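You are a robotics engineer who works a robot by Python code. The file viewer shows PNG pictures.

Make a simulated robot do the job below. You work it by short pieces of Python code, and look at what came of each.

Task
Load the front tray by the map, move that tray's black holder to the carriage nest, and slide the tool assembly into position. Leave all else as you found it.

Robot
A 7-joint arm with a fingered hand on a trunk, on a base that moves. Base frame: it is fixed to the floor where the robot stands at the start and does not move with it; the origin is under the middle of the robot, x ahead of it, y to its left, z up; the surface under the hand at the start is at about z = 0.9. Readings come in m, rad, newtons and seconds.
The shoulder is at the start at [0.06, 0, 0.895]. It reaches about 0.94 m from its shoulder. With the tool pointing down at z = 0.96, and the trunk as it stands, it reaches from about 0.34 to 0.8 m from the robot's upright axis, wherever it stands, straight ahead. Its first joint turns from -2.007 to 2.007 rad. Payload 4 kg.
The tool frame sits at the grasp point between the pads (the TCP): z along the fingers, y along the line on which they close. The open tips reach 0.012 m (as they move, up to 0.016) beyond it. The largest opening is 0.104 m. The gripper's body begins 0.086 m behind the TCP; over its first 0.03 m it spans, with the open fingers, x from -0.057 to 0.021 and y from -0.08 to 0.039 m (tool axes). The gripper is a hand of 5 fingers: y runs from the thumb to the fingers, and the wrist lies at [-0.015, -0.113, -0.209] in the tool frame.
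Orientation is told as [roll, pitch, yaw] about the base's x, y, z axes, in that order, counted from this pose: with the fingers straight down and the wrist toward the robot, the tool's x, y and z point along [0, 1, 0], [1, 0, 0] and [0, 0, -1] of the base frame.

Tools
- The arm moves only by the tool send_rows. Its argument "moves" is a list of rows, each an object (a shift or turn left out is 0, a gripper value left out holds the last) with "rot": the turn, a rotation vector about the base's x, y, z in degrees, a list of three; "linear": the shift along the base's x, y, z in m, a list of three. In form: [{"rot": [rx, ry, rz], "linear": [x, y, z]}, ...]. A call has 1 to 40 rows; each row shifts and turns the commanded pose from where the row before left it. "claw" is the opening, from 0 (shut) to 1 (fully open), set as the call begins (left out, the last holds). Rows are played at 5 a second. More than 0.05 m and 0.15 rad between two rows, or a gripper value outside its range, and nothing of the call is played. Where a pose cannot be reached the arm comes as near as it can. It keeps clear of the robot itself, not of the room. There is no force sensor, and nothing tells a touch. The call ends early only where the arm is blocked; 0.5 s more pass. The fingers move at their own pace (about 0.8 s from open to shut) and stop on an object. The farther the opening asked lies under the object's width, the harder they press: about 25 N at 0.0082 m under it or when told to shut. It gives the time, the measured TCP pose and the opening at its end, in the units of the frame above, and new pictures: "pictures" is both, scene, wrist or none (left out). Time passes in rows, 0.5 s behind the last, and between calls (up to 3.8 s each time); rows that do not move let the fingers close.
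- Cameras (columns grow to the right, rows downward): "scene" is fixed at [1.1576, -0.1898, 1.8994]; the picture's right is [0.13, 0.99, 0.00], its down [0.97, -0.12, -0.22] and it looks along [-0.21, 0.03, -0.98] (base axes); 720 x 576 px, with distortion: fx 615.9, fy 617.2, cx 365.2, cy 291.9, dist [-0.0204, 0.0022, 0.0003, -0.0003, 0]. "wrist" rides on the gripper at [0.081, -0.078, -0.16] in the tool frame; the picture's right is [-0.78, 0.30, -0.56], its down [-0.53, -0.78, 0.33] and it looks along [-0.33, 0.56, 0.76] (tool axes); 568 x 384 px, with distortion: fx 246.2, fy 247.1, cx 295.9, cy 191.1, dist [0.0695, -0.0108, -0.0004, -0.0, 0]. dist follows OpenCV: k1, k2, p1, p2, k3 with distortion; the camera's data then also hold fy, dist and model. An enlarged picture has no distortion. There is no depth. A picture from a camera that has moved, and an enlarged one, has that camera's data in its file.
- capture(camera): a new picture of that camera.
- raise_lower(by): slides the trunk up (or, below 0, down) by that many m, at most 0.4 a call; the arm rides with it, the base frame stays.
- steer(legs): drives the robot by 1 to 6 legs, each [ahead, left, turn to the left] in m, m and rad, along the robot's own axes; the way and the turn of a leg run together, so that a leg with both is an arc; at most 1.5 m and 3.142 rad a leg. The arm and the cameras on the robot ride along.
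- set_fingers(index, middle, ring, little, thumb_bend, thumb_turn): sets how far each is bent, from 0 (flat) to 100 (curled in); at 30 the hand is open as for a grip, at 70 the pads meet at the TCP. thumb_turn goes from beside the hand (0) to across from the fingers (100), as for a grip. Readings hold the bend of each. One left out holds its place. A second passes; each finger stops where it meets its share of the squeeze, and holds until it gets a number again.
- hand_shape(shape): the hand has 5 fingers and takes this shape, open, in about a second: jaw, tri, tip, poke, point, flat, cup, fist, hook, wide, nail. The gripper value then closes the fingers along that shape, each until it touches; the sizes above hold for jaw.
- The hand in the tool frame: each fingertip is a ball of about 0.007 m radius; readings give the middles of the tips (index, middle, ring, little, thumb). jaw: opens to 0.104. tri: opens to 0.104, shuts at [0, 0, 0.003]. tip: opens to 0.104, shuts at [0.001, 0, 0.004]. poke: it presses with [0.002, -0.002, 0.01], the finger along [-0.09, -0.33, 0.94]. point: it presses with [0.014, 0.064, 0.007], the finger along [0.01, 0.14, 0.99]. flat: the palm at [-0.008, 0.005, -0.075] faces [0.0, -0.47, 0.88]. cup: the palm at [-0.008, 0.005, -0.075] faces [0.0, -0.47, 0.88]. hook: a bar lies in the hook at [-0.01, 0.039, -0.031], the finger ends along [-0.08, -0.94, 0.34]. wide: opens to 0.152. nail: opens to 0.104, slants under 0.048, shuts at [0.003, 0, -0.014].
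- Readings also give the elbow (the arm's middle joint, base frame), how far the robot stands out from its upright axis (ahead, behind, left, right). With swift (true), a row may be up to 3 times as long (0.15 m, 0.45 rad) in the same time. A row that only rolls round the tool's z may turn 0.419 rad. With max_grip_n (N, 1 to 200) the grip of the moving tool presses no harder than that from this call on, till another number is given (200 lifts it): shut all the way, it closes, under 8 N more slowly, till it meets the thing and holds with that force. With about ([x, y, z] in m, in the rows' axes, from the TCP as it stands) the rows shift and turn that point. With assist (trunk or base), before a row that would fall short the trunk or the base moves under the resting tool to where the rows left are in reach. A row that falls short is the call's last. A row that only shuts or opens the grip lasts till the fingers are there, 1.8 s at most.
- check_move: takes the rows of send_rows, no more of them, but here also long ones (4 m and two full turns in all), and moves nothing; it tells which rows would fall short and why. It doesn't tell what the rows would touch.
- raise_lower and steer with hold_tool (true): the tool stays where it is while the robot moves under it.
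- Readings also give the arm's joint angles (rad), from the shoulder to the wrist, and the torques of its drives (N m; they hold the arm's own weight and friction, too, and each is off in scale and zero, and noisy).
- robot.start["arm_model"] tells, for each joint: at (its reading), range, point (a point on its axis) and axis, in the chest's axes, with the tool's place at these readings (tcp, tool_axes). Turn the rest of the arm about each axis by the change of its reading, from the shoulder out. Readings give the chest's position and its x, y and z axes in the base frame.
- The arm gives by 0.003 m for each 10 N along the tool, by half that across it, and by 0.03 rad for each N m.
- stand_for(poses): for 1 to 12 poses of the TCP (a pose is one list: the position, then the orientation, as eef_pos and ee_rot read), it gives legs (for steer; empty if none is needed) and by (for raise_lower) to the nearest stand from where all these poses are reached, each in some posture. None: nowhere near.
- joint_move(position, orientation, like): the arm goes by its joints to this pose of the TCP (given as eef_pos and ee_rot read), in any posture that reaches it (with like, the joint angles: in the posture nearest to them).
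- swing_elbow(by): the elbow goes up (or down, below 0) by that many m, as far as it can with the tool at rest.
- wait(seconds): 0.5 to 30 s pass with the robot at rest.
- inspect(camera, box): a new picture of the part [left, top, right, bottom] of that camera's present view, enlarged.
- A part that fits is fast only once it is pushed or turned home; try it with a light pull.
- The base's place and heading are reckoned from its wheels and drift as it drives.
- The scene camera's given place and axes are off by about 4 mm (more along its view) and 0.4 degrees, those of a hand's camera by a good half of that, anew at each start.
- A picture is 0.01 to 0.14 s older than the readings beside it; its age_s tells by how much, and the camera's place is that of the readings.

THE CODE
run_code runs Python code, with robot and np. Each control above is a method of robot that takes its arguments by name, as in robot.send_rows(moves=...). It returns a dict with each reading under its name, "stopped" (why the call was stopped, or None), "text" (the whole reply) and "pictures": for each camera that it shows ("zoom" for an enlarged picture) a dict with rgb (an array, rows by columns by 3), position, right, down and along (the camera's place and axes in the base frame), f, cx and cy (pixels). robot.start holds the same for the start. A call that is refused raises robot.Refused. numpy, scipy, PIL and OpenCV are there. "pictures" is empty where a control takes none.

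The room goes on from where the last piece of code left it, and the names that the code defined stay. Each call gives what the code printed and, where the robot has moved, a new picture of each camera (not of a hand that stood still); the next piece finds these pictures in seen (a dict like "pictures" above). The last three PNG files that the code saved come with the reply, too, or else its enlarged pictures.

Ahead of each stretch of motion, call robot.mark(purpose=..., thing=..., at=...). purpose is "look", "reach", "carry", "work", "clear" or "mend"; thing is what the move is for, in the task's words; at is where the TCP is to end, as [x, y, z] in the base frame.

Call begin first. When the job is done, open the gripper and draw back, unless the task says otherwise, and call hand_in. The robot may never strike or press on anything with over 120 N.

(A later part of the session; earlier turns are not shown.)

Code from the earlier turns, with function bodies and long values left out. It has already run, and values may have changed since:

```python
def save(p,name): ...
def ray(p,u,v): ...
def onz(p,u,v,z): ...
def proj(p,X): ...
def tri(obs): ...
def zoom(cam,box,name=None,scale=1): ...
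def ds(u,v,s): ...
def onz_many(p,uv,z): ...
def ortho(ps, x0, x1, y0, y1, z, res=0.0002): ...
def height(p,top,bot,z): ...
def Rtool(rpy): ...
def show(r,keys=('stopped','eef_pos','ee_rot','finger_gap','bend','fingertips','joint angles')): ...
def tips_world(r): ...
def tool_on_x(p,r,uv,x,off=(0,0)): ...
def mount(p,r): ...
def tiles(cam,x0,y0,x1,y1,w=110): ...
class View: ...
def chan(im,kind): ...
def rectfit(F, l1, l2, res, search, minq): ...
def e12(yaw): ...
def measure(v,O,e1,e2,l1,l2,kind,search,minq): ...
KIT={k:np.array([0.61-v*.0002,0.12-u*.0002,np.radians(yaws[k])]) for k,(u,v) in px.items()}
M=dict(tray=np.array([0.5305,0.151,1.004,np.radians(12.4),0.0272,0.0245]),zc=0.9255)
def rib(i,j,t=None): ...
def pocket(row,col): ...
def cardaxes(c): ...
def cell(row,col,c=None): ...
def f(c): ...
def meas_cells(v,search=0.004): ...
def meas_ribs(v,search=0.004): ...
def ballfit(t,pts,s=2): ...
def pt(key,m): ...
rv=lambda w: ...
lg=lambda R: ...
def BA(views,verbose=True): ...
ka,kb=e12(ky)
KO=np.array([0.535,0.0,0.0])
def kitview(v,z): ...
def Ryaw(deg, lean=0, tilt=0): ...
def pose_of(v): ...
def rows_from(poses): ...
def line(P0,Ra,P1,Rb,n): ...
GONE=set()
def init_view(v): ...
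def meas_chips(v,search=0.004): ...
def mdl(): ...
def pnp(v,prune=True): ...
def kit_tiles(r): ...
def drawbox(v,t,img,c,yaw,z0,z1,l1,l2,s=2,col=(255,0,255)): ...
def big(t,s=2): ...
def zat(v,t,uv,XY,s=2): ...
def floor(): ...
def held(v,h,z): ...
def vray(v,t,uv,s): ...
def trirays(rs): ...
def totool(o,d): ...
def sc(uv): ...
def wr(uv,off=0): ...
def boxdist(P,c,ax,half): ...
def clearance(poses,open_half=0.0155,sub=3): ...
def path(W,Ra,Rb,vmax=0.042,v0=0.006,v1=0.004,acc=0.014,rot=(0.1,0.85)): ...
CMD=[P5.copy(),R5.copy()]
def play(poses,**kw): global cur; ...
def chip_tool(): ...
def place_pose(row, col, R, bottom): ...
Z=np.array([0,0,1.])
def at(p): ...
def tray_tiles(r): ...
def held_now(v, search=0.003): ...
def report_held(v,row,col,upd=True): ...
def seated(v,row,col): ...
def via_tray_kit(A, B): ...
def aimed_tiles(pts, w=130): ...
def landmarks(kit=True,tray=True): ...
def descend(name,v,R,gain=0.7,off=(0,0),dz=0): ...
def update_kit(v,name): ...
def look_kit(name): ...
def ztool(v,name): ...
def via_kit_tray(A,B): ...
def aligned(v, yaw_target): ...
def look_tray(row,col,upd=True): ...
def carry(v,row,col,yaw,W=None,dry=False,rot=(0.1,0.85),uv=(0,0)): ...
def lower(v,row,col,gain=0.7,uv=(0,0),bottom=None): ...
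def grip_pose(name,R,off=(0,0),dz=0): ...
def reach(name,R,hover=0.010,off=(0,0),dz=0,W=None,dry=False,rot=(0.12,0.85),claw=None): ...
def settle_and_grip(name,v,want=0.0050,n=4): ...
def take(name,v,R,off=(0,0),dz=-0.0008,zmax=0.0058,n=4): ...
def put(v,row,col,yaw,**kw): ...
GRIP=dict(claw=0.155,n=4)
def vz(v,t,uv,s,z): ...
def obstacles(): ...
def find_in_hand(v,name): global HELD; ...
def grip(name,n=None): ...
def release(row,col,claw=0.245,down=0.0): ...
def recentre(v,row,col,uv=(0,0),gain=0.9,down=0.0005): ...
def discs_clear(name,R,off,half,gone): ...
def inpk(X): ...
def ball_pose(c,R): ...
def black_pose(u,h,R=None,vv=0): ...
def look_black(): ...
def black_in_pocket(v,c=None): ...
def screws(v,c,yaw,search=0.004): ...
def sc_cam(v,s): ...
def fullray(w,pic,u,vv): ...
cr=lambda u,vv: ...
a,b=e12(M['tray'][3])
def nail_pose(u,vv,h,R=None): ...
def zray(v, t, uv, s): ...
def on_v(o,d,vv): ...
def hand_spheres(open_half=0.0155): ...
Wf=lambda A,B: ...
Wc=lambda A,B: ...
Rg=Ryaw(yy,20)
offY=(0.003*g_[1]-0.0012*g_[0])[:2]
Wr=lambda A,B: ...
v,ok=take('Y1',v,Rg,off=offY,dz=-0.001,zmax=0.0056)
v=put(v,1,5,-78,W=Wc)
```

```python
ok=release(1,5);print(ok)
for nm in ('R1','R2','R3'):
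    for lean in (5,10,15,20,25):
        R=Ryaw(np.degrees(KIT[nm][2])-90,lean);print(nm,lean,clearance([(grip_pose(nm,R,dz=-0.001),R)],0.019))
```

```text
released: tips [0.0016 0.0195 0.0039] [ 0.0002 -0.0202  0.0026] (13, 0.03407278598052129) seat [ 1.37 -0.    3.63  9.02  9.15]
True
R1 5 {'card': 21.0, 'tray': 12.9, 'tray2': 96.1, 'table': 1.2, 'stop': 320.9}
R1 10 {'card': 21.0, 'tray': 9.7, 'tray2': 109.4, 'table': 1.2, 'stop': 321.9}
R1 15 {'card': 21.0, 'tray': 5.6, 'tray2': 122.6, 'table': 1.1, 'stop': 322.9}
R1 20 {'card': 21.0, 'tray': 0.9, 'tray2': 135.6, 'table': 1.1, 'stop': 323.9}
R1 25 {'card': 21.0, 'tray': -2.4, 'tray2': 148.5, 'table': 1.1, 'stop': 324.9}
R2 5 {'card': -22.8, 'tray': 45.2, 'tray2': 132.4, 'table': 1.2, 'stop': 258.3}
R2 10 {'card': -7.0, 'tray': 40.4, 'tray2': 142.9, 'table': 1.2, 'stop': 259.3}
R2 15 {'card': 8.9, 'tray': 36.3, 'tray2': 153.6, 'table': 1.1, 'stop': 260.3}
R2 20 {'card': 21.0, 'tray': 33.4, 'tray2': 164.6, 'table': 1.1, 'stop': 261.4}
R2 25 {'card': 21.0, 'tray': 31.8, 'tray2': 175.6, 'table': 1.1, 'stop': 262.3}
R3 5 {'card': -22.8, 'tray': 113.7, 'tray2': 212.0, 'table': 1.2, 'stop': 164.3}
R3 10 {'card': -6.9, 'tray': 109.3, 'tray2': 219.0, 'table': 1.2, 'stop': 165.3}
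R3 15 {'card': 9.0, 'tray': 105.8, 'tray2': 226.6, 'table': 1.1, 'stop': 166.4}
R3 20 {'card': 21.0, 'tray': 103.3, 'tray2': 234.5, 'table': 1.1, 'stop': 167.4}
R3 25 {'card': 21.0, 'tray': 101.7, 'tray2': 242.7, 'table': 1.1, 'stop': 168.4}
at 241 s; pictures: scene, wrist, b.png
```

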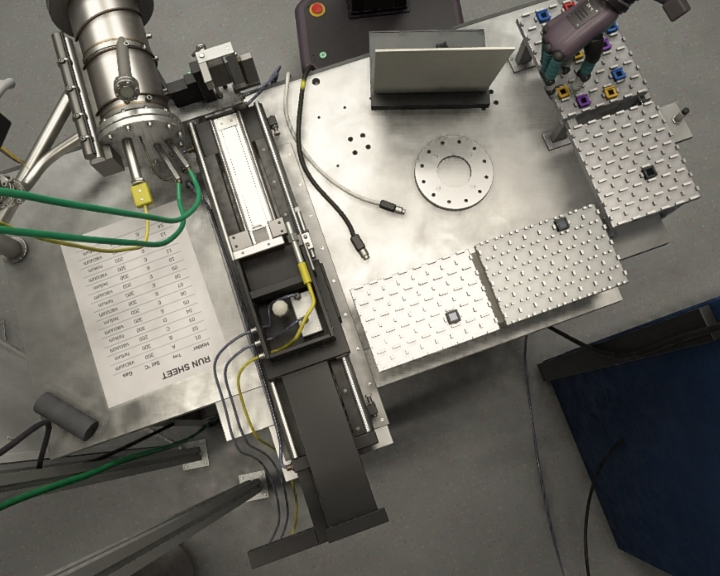

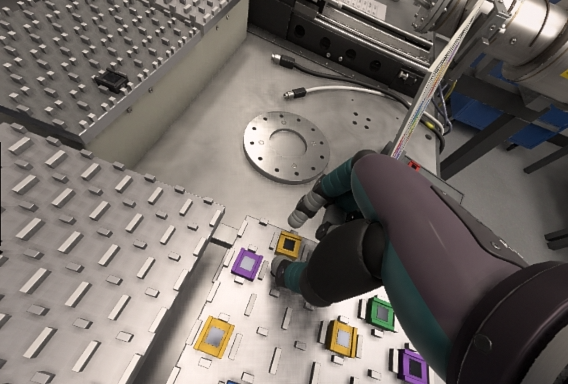

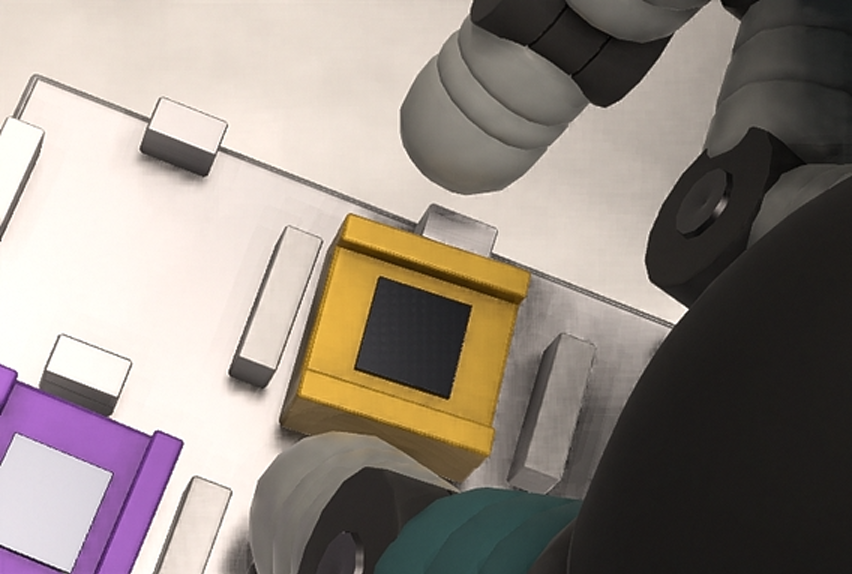

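```python
for tilt in (0,2,4):
    R=Ryaw(np.degrees(KIT['R1'][2])-90,4,tilt);print(tilt,clearance([(grip_pose('R1',R,dz=-0.001),R)],0.019))
Rg=Ryaw(np.degrees(KIT['R1'][2])-90,4,2)
Wr1=lambda A,B:[A,A+0.045*Z,np.array([0.56,0.175,1.055]),np.array([0.545,B[1]+0.005,1.04]),B+0.055*Z-0.02*ka,B+0.02*Z-0.003*ka,B]
ps=reach('R1',Rg,W=Wr1,dry=True)
for p_ in ps: print(p_[0].round(3),clearance([p_],0.02))
```

```text
0 {'card': 21.0, 'tray': 13.5, 'tray2': 93.5, 'table': 1.2, 'stop': 320.7}
2 {'card': 21.1, 'tray': 16.2, 'tray2': 97.6, 'table': 0.5, 'stop': 319.2}
4 {'card': 19.9, 'tray': 19.2, 'tray2': 101.9, 'table': -0.1, 'stop': 316.5}
reach R1 13 {'card': 27.6, 'tray': 25.1, 'tray2': 65.9, 'table': 33.0, 'stop': 320.5} end 21.4 every row is in reach
[0.683 0.189 1.012] {'card': 53.0, 'tray': 0.3, 'tray2': 46.7, 'table': 93.1, 'stop': 418.7}
[0.683 0.189 1.024] {'card': 53.5, 'tray': 12.1, 'tray2': 49.5, 'table': 104.9, 'stop': 418.7}
[0.677 0.189 1.046] {'card': 54.2, 'tray': 34.4, 'tray2': 65.9, 'table': 127.2, 'stop': 418.3}
[0.643 0.185 1.056] {'card': 53.6, 'tray': 43.6, 'tray2': 99.4, 'table': 136.4, 'stop': 417.9}
[0.604 0.179 1.056] {'card': 67.7, 'tray': 43.3, 'tray2': 134.3, 'table': 136.1, 'stop': 415.4}
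[0.569 0.162 1.053] {'card': 83.2, 'tray': 40.9, 'tray2': 168.2, 'table': 133.1, 'stop': 403.6}
[0.552 0.128 1.047] {'card': 85.5, 'tray': 35.9, 'tray2': 189.0, 'table': 127.4, 'stop': 373.8}
[0.549 0.092 1.033] {'card': 82.0, 'tray': 36.1, 'tray2': 198.1, 'table': 113.1, 'stop': 339.2}
[0.559 0.081 1.001] {'card': 55.1, 'tray': 30.3, 'tray2': 176.5, 'table': 80.6, 'stop': 326.9}
[0.57  0.08  0.973] {'card': 33.9, 'tray': 26.0, 'tray2': 145.5, 'table': 53.3, 'stop': 323.1}
[0.579 0.079 0.953] {'card': 27.6, 'tray': 25.1, 'tray2': 124.7, 'table': 33.0, 'stop': 320.3}
[0.583 0.078 0.939] {'card': 26.1, 'tray': 24.4, 'tray2': 111.8, 'table': 18.6, 'stop': 319.2}
[0.584 0.078 0.931] {'card': 24.1, 'tray': 24.2, 'tray2': 105.7, 'table': 11.3, 'stop': 318.8}
at 241 s; pictures: scene, wrist
```

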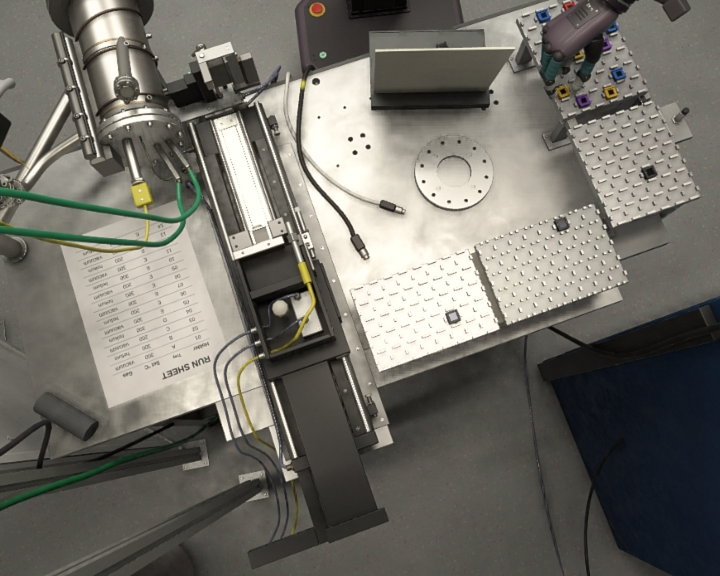

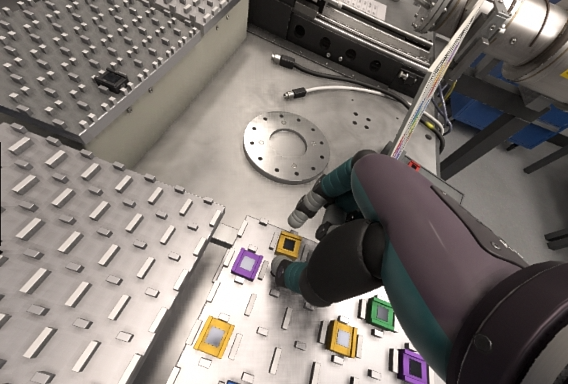

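```python
v=reach('R1',Rg,W=Wr1)
```

```text
reach R1 13 {'card': 27.6, 'tray': 25.1, 'tray2': 65.9, 'table': 33.0, 'stop': 320.5} end 21.4 every row is in reach
tips [0.0016 0.0195 0.0039] [ 0.0002 -0.0202  0.0026] joints [-0.859, 0.817, -0.89, 1.295, -0.007, 1.353, 1.829]
pnp (3, 0.005615560667824767)  pose-cmd [ 0.23 -1.42  1.39] [-1.5  3.5 -4.5]
chip moved [0.02 0.12] turn 0.1 size [9.15 9.11] in tool [-0.66 -1.32 16.91]
at 243 s; pictures: scene, wrist, a.png
```

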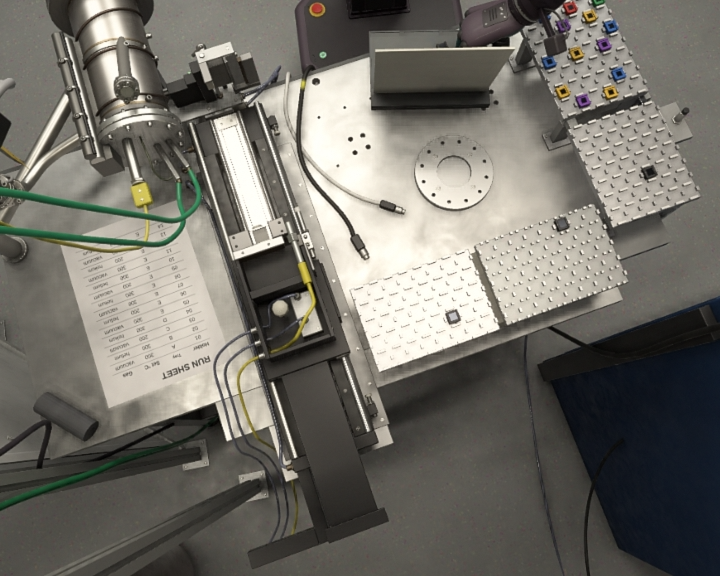

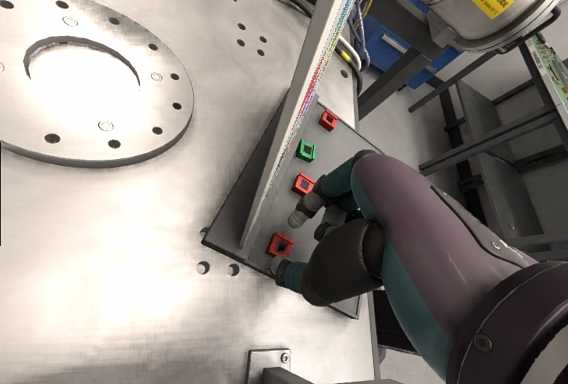

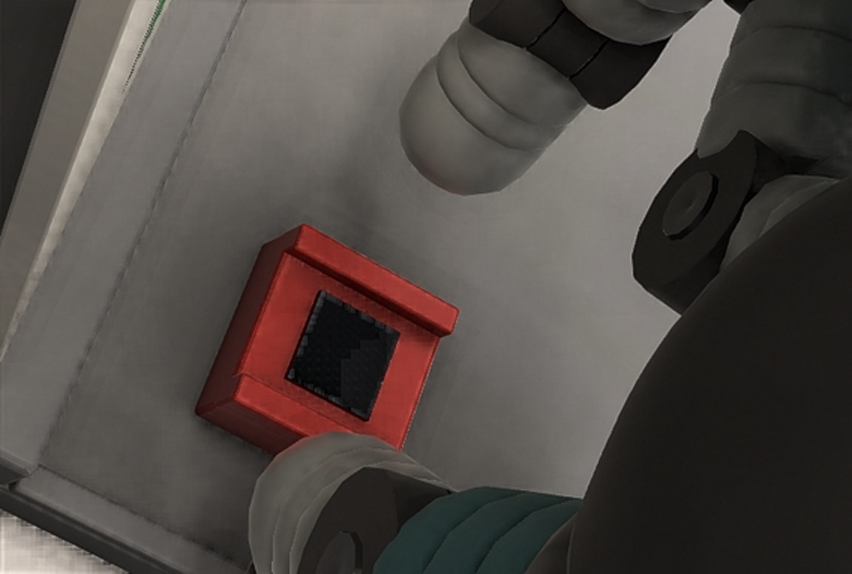

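```python
for uv in [(40,470),(150,520),(245,565),(20,490),(200,572)]:
    for h in (0,0.003):
        X=vz(v,v.t[-1],uv,1.5,M['zc']-0.0075+h)-KO;print(uv,h,round(X@ka*1e3,1),round(X@kb*1e3,1))
z=zoom('wrist',[195,222,315,303],'z1.png',1.5)
```

```text
(40, 470) 0 61.1 103.1
(40, 470) 0.003 61.9 103.9
(150, 520) 0 49.9 102.7
(150, 520) 0.003 50.9 103.5
(245, 565) 0 39.9 102.5
(245, 565) 0.003 41.0 103.3
(20, 490) 0 62.0 105.4
(20, 490) 0.003 62.8 106.1
(200, 572) 0 43.7 104.9
(200, 572) 0.003 44.8 105.6
at 243 s; pictures: z1.png
```

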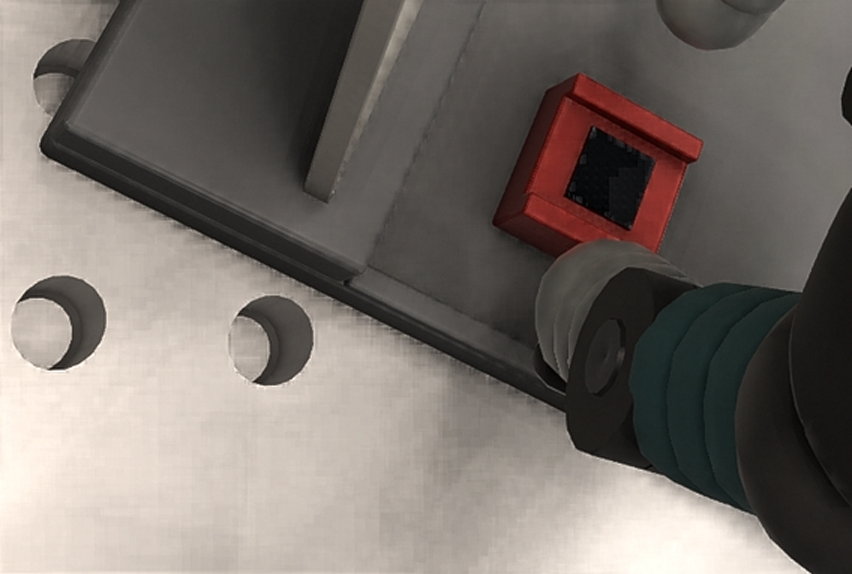

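```python
update_kit(v,'R1')
P,_=pose_of(v);err=P-CMD[0];g=np.array([0.9,0.5,0.4]);cor=g*err+(1-g)*np.array([0.0005,-0.0002,0.0004])
def gp(db,h): return (grip_pose('R1',Rg,(db*kb)[:2],h-0.0096)-cor,Rg)
robot.mark(purpose='reach',thing='red holder in the kit',at=at(gp(-0.0058,0.0086)[0]))
r=play([tuple(CMD),gp(-0.0005,0.016),gp(-0.0015,0.0128),gp(-0.0045,0.0122),gp(-0.0078,0.0120),gp(-0.0072,0.0108),gp(-0.006,0.0094),gp(-0.0058,0.0087)],claw=0.21)
print(np.array(r['fingertips'])[[0,4]])
KIT['R1'][:2]-=0.0045*kb[:2]
v=look_kit('R1');print('z %.2f'%(ztool(v,'R1')*1e3))
z=zoom('wrist',[225,215,325,283],'z1.png',1.5)
```

```text
[[ 0.0004  0.0181  0.0038]
 [ 0.0001 -0.0183  0.0031]]
pnp (3, 0.015379472480358833)  pose-cmd [-0.66  0.3   1.3 ] [-1.6  3.3 -4.3]
chip moved [ 0.28 -0.61] turn -0.9 size [9.14 9.13] in tool [1.41 0.36 5.38]
z 5.29
at 245 s; pictures: scene, wrist, a.png, z1.png
```

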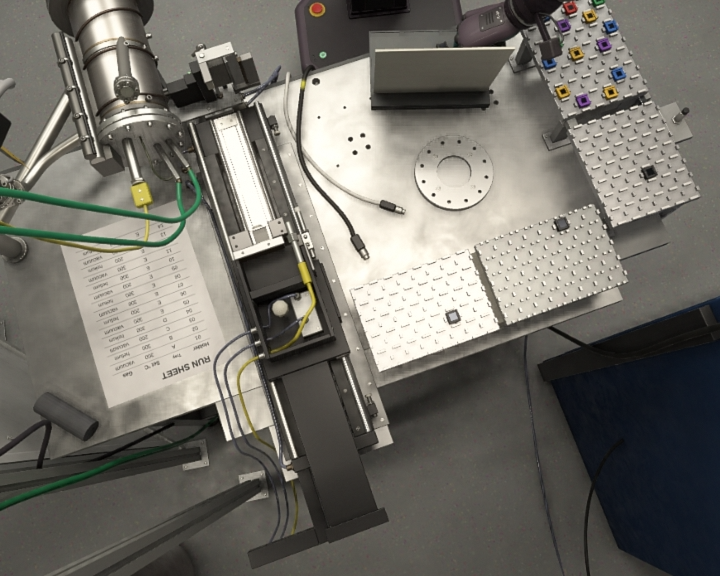

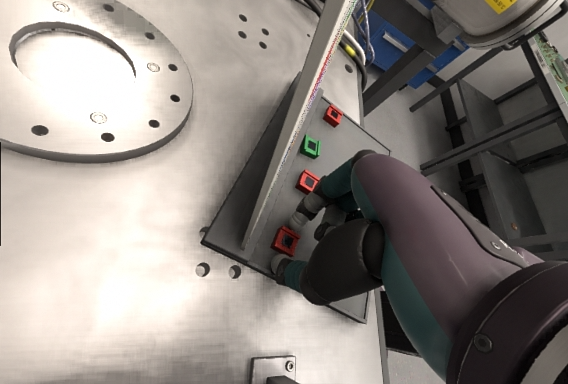

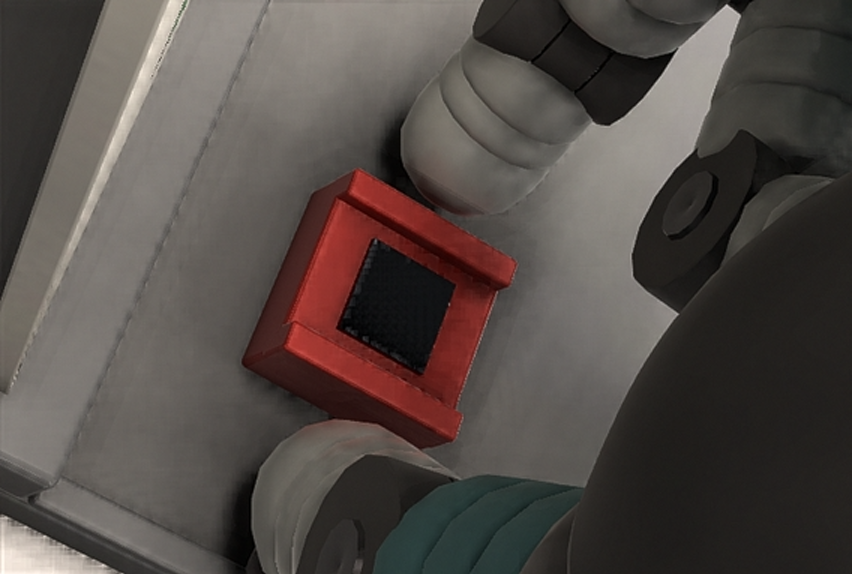

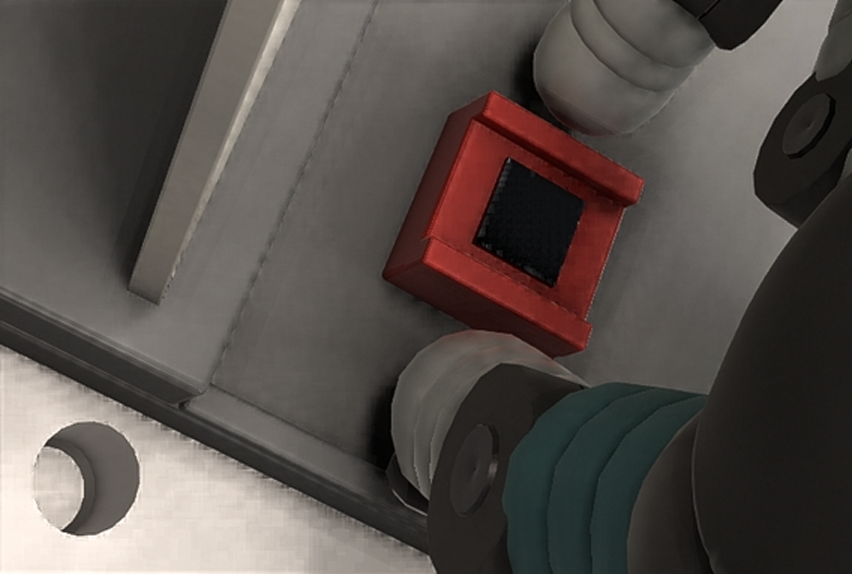

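```python
update_kit(v,'R1')
T=CMD[0]-0.0005*Z
r=play([tuple(CMD),(T,CMD[1]),(T,CMD[1])],claw=GRIP['claw'],max_grip_n=GRIP['n']);t=np.array(r['fingertips']);print(t[0],t[4],r['finger_gap'])
v=look_kit('R1');m=v.m;GONE.add('R1')
HELD=dict(q=v.C.T@(m['X']-v.p),e=v.C.T@e12(KIT['R1'][2]+m['ang'])[0],up=v.C.T@Z,name='R1')
Wc1=lambda A,B:[A,A+0.02*Z-0.002*ka,A+0.07*Z-0.02*ka,np.array([0.55,A[1]+0.005,1.045]),np.array([0.565,0.175,1.058]),B+0.04*Z,B]
for rc in ((1,3),(2,0),(5,5)):
    ps=carry(v,*rc,-78,dry=True,W=Wc1)
```

```text
[0.0003 0.0143 0.0041] [-0.0002 -0.0147  0.0025] 0.0159
pnp (3, 0.014110404079416411)  pose-cmd [-0.69  0.06  1.84] [-1.6  3.4 -4.3]
chip moved [-0.04 -0.55] turn 2.0 size [9.14 9.07] in tool [1.36 0.67 5.41]
carry 13 {'card': 24.8, 'tray': 28.8, 'tray2': 63.6, 'table': 36.7, 'stop': 317.2} ends 20.8 101.8 every row is in reach
carry 14 {'card': 24.3, 'tray': 27.8, 'tray2': 87.0, 'table': 35.0, 'stop': 317.0} ends 20.8 170.7 would fall short: row 11 (row 11: joint 6 at its end (1 is at the shoulder); short by 0.005 m and 0.0 rad; another posture of the arm reaches the last pose; with assist the robot looks for a place from which the rows are in reach)
carry 11 {'card': 24.9, 'tray': 27.2, 'tray2': 128.3, 'table': 33.8, 'stop': 316.8} ends 20.8 70.5 every row is in reach
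at 247 s; pictures: scene, wrist, a.png
```

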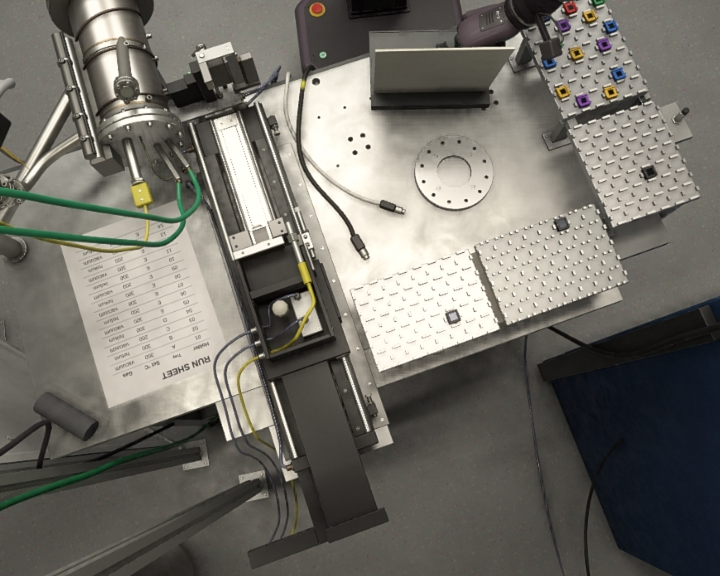

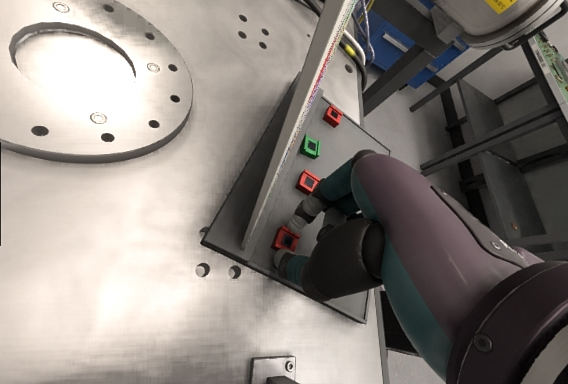

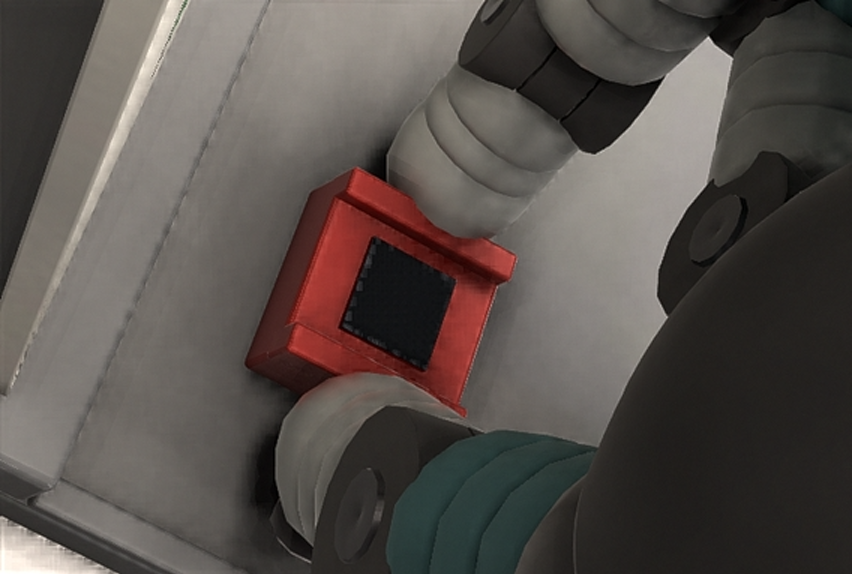

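```python
Wc1=lambda A,B:[A,A+0.02*Z-0.002*ka,A+0.07*Z-0.018*ka,np.array([0.558,A[1]+0.008,1.05]),B+0.04*Z,B]
v=put(v,5,5,-78,W=Wc1)
```

```text
carry 10 {'card': 26.0, 'tray': 29.0, 'tray2': 131.0, 'table': 36.9, 'stop': 316.9} ends 20.8 70.5 every row is in reach
tips [0.0003 0.0143 0.0041] [-0.0002 -0.0147  0.0025] joints [-0.997, 0.698, -0.867, 1.176, -0.106, 1.461, 1.688]
pnp (22, 0.03192922238800031) 0 pose-cmd [-0.13 -1.71  0.72] [-5.3  3.4 -9.7]
held: du -0.89 dv -1.90 bottom 9.71 yaw -0.2 | slip 0.16 0.38 size 9.24 9.15
aimed bottom 3.76
pnp (24, 0.03883502295288285) 0 pose-cmd [-0.28 -0.66  1.02] [-6.7  4.2 -4.1]
held: du -0.20 dv 0.49 bottom 4.06 yaw 0.3 | slip 0.00 -0.00 size 9.25 9.14
at 250 s; pictures: scene, wrist, a.png
```

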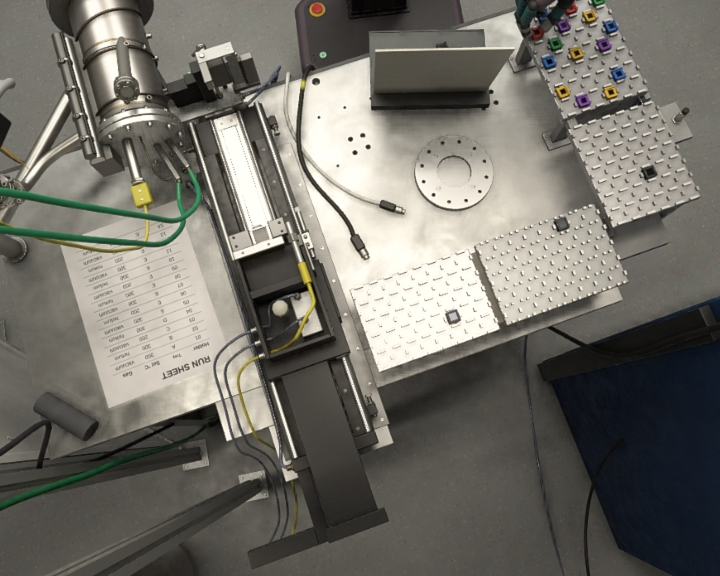

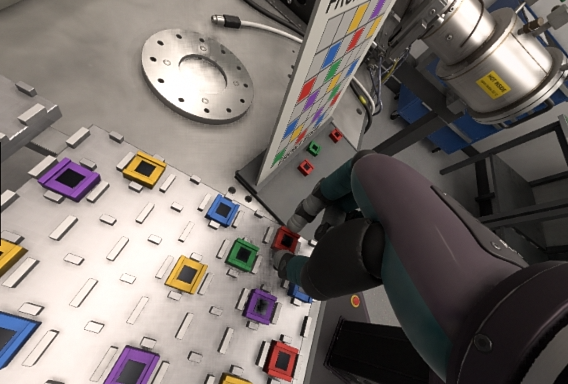

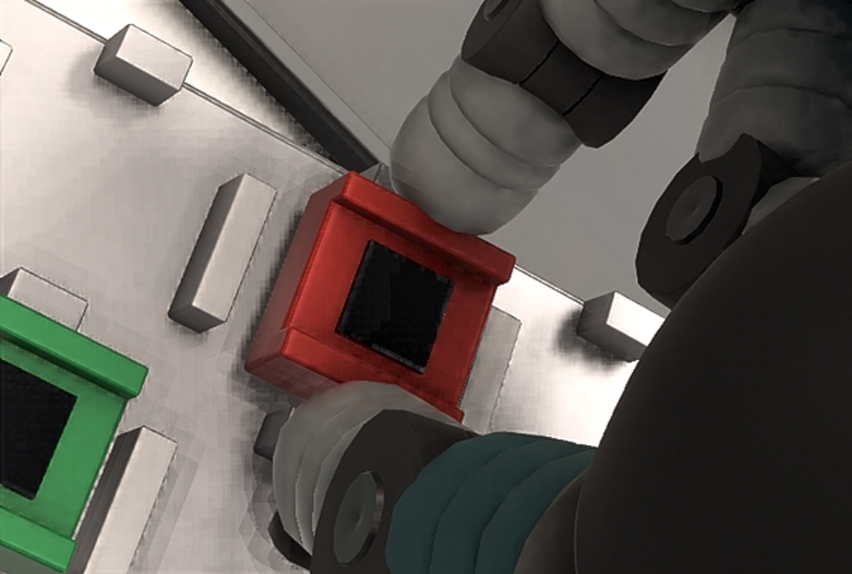

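```python
ok=release(5,5);print(ok)
Rg=Ryaw(np.degrees(KIT['R2'][2])-90,20)
Wr2=lambda A,B:[A,A+0.04*Z,np.array([0.535,0.12,1.05]),np.array([0.53,B[1]+0.015,1.025]),B+0.055*Z-0.024*ka,B+0.02*Z-0.004*ka,B]
if ok: v=reach('R2',Rg,W=Wr2,rot=(0.1,0.65))
```

```text
released: tips [0.     0.0183 0.0042] [-0.0012 -0.0206  0.0029] (24, 0.03904763362743723) seat [-0.97  0.24  3.76  9.22  9.14]
True
reach R2 11 {'card': 36.1, 'tray': 36.0, 'tray2': 172.8, 'table': 35.3, 'stop': 263.3} end 21.2 every row is in reach
tips [0.     0.0183 0.0042] [-0.0012 -0.0206  0.0029] joints [-0.99, 0.716, -1.016, 1.63, -0.15, 0.953, 2.028]
pnp (13, 0.04506362790568398)  pose-cmd [-0.4  -0.92 -0.43] [-5.6  5.2 -7.7]
chip moved [-0.03  0.01] turn 0.0 size [8.95 9.12] in tool [-3.06 -1.32 14.6 ]
at 254 s; pictures: scene, wrist, b.png, a.png
```

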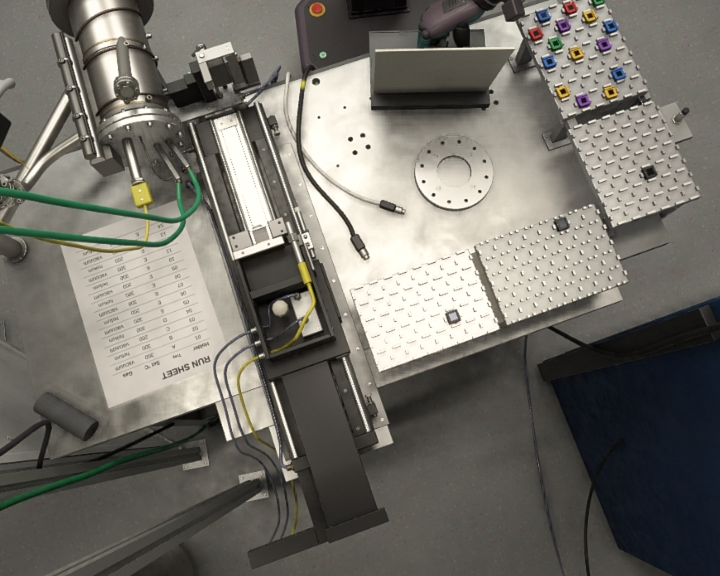

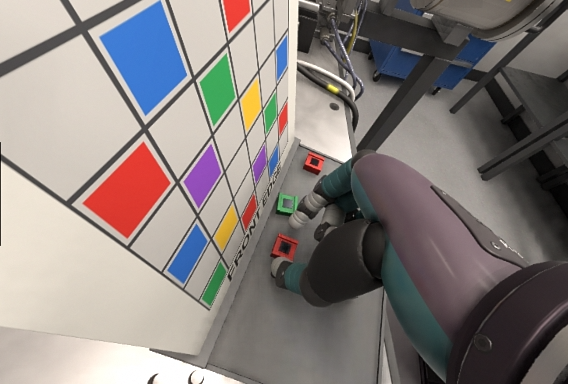

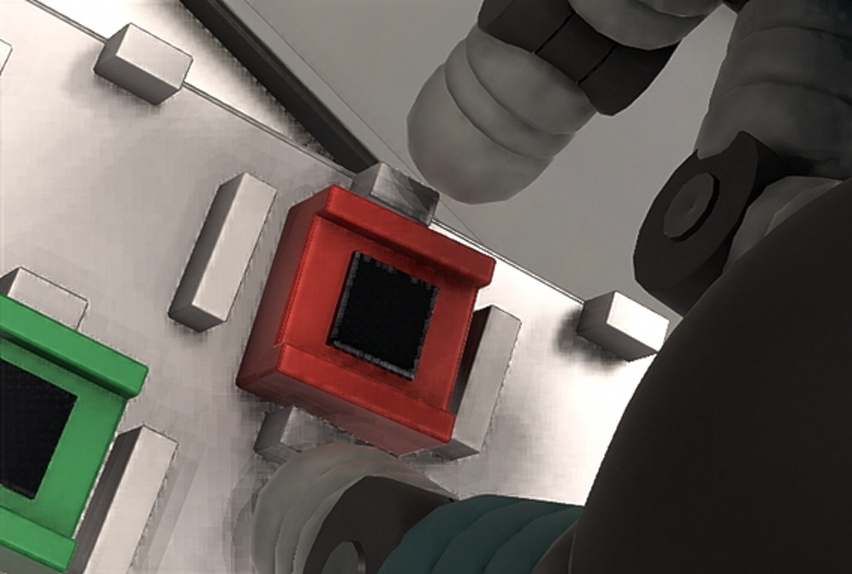

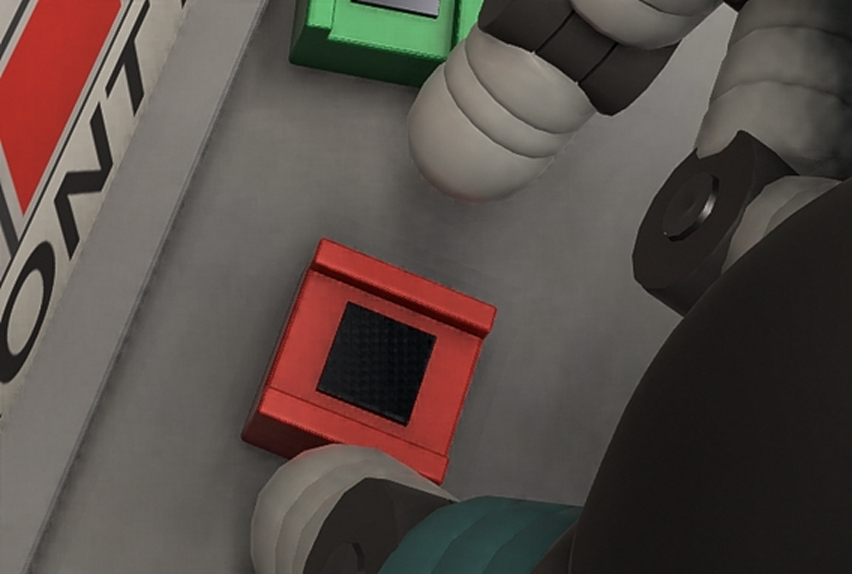

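```python
v,ok=take('R2',v,Rg,dz=-0.001,zmax=0.0056);print(ok)
Wc2=lambda A,B:[A,A+0.02*Z-0.003*ka,A+0.065*Z-0.026*ka,np.array([0.53,max(A[1]+0.02,0.03),1.03]),np.array([0.535,0.11,1.052]),np.array([0.57,min(B[1],0.22)-0.02,1.055]),B+0.04*Z,B]
if ok:
    for rc in ((1,3),(2,0)): ps=carry(v,*rc,-78,dry=True,W=Wc2)
    ps=carry(v,2,0,12,dry=True,W=Wc2,rot=(0.3,0.9))
```

```text
down [ 0.      0.0183  0.0042  0.0004 -0.0199  0.0019]
pnp (13, 0.02553935746944306)  pose-cmd [-0.28 -0.15  0.18] [-5.2  4.8 -7.7]
chip moved [-0.01 -0.01] turn 0.1 size [8.96 9.14] in tool [-0.2   0.28  4.74]
z 4.74
closed [0.0011 0.0144 0.0043] [ 0.001  -0.0151  0.0031] dist 29.5 0.0175 [64.0, 96.0, 98.0, 99.0, 63.0, 100.0] 256.7
pnp (13, 0.025024464777854433)  pose-cmd [-0.35 -0.22  0.08] [-4.9  4.7 -7.7]
chip moved [0.02 0.73] turn 0.1 size [8.97 9.1 ] in tool [-0.09 -0.54  4.67]
True
carry 15 {'card': 39.1, 'tray': 27.4, 'tray2': 61.1, 'table': 35.2, 'stop': 266.7} ends 20.7 100.1 every row is in reach
carry 15 {'card': 40.3, 'tray': 28.4, 'tray2': 86.1, 'table': 36.9, 'stop': 266.9} ends 20.7 169.6 every row is in reach
carry 22 {'card': 40.7, 'tray': 28.8, 'tray2': 71.3, 'table': 37.5, 'stop': 267.0} ends 20.7 119.4 every row is in reach
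at 257 s; pictures: scene, wrist, a.png
```

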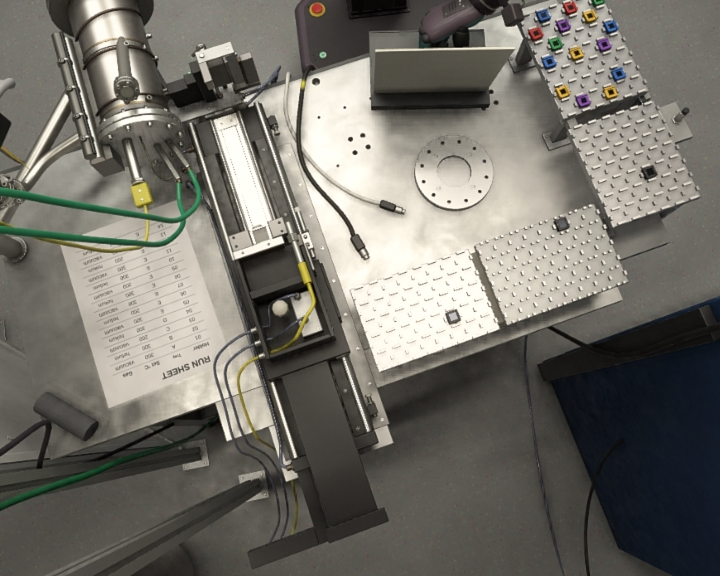

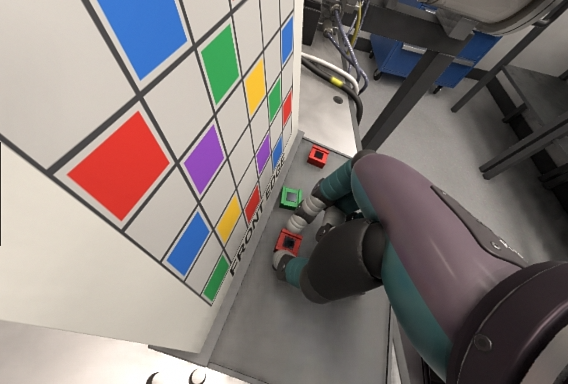

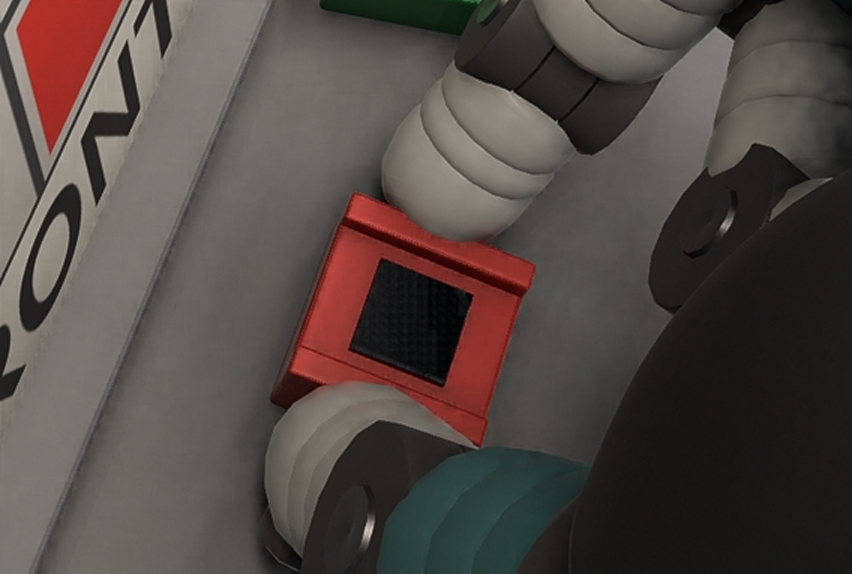

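```python
v=put(v,2,0,-78,W=Wc2,rot=(0.3,0.85))
```

```text
carry 15 {'card': 40.3, 'tray': 28.4, 'tray2': 86.1, 'table': 36.9, 'stop': 266.9} ends 20.7 169.6 every row is in reach
tips [0.0006 0.0135 0.0031] [-0.0004 -0.0162  0.003 ] joints [-1.038, 0.937, -0.869, 0.822, -0.049, 1.468, 1.962]
pnp (20, 0.03941299601639038) 0 pose-cmd [-1.   -0.54 -0.66] [-2.6  4.8 -7.5]
held: du -1.79 dv -0.93 bottom 8.33 yaw 0.3 | slip -0.14 0.00 size 9.00 9.23
aimed bottom 4.46
pnp (20, 0.04276641823470047) 0 pose-cmd [-0.93 -1.4   0.5 ] [-3.   5.2 -2.4]
held: du -0.65 dv -1.15 bottom 5.62 yaw 0.3 | slip -0.00 -0.02 size 9.01 9.25
at 262 s; pictures: scene, wrist, a.png
```

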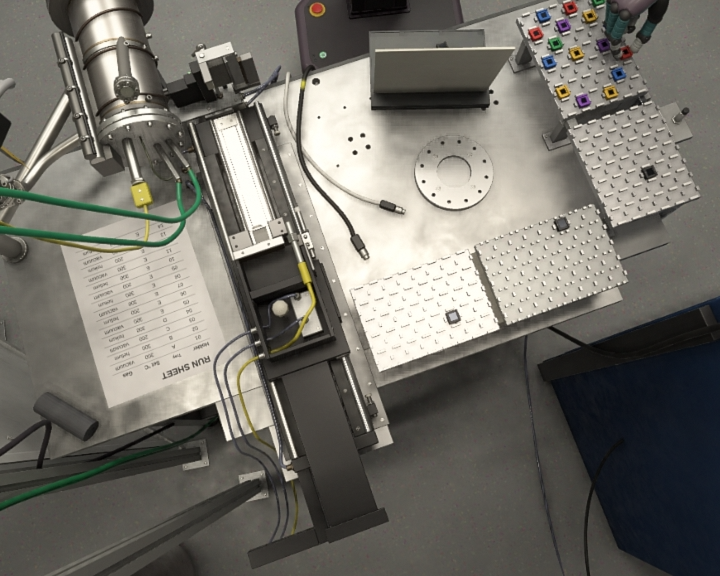

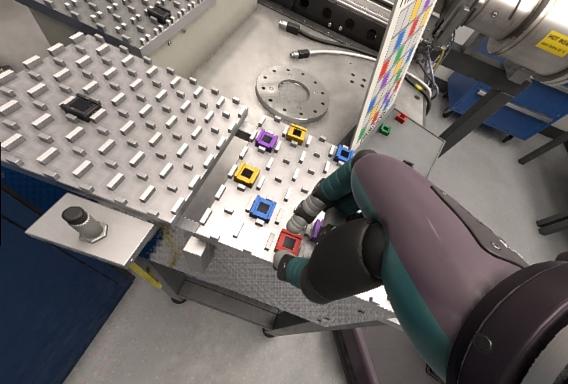

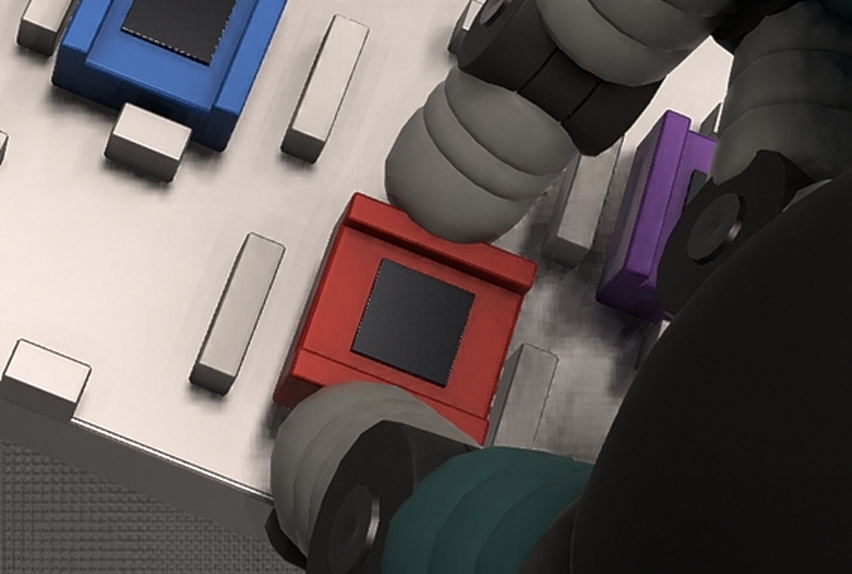

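```python
A=CMD[0].copy();T=A+0.0009*b+0.0004*a-0.0015*Z
play([tuple(CMD),(np.r_[T[:2],A[2]-0.0005],CMD[1]),(T,CMD[1])])
v=look_tray(2,0,False)
```

```text
pnp (20, 0.040679882164004685) 0 pose-cmd [-0.07 -1.06  0.1 ] [-3.   4.8 -2.4]
held: du 0.66 dv -0.07 bottom 3.72 yaw 0.3 | slip -0.00 0.02 size 9.00 9.25
at 262 s; pictures: scene, wrist, a.png
```

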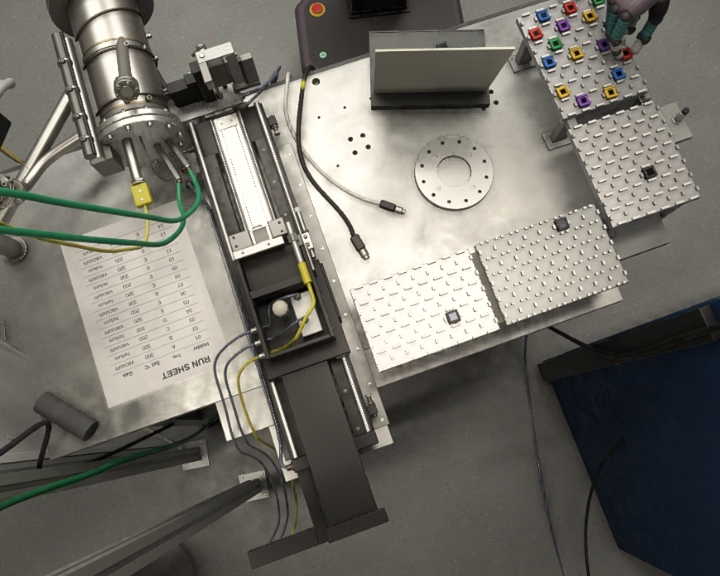

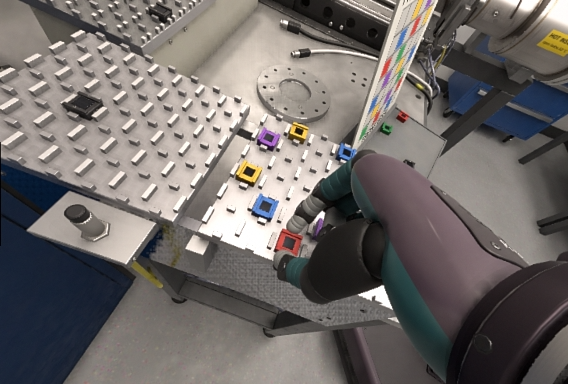

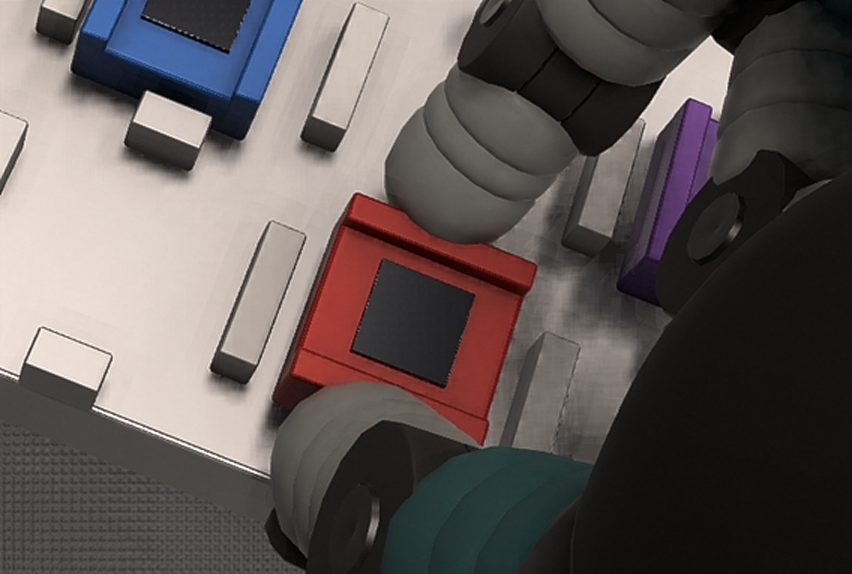

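```python
ok=release(2,0);print(ok)
Rg=Ryaw(np.degrees(KIT['R3'][2])-90,20)
Wr3=lambda A,B:[A,A+0.04*Z,np.array([0.57,0.20,1.055]),np.array([0.535,0.10,1.05]),np.array([0.52,B[1]+0.04,1.02]),B+0.055*Z-0.024*ka,B+0.02*Z-0.004*ka,B]
if ok: v=reach('R3',Rg,W=Wr3,rot=(0.1,0.65),off=(0.001*kb)[:2],claw=0.21)
z=zoom('wrist',[245,175,345,243],'z1.png',1.5)
```

```text
released: tips [0.0005 0.0195 0.0039] [ 0.0004 -0.02    0.0032] (22, 0.047144542382681065) seat [ 0.69 -0.66  0.7   9.02  9.16]
True
reach R3 17 {'card': 35.3, 'tray': 33.1, 'tray2': 91.6, 'table': 34.1, 'stop': 170.1} end 21.3 every row is in reach
tips [-0.0002  0.0184  0.0036] [ 0.0002 -0.0194  0.0031] joints [-0.841, 0.635, -1.033, 1.744, -0.199, 0.777, 1.908]
pnp (3, 0.006345908875211449)  pose-cmd [-1.6   0.09  0.25] [-1.1  0.4 -3.3]
chip moved [-0.02  0.1 ] turn 0.2 size [8.97 9.11] in tool [-2.11  0.55 15.69]
at 267 s; pictures: scene, wrist, b.png, a.png, z1.png
```

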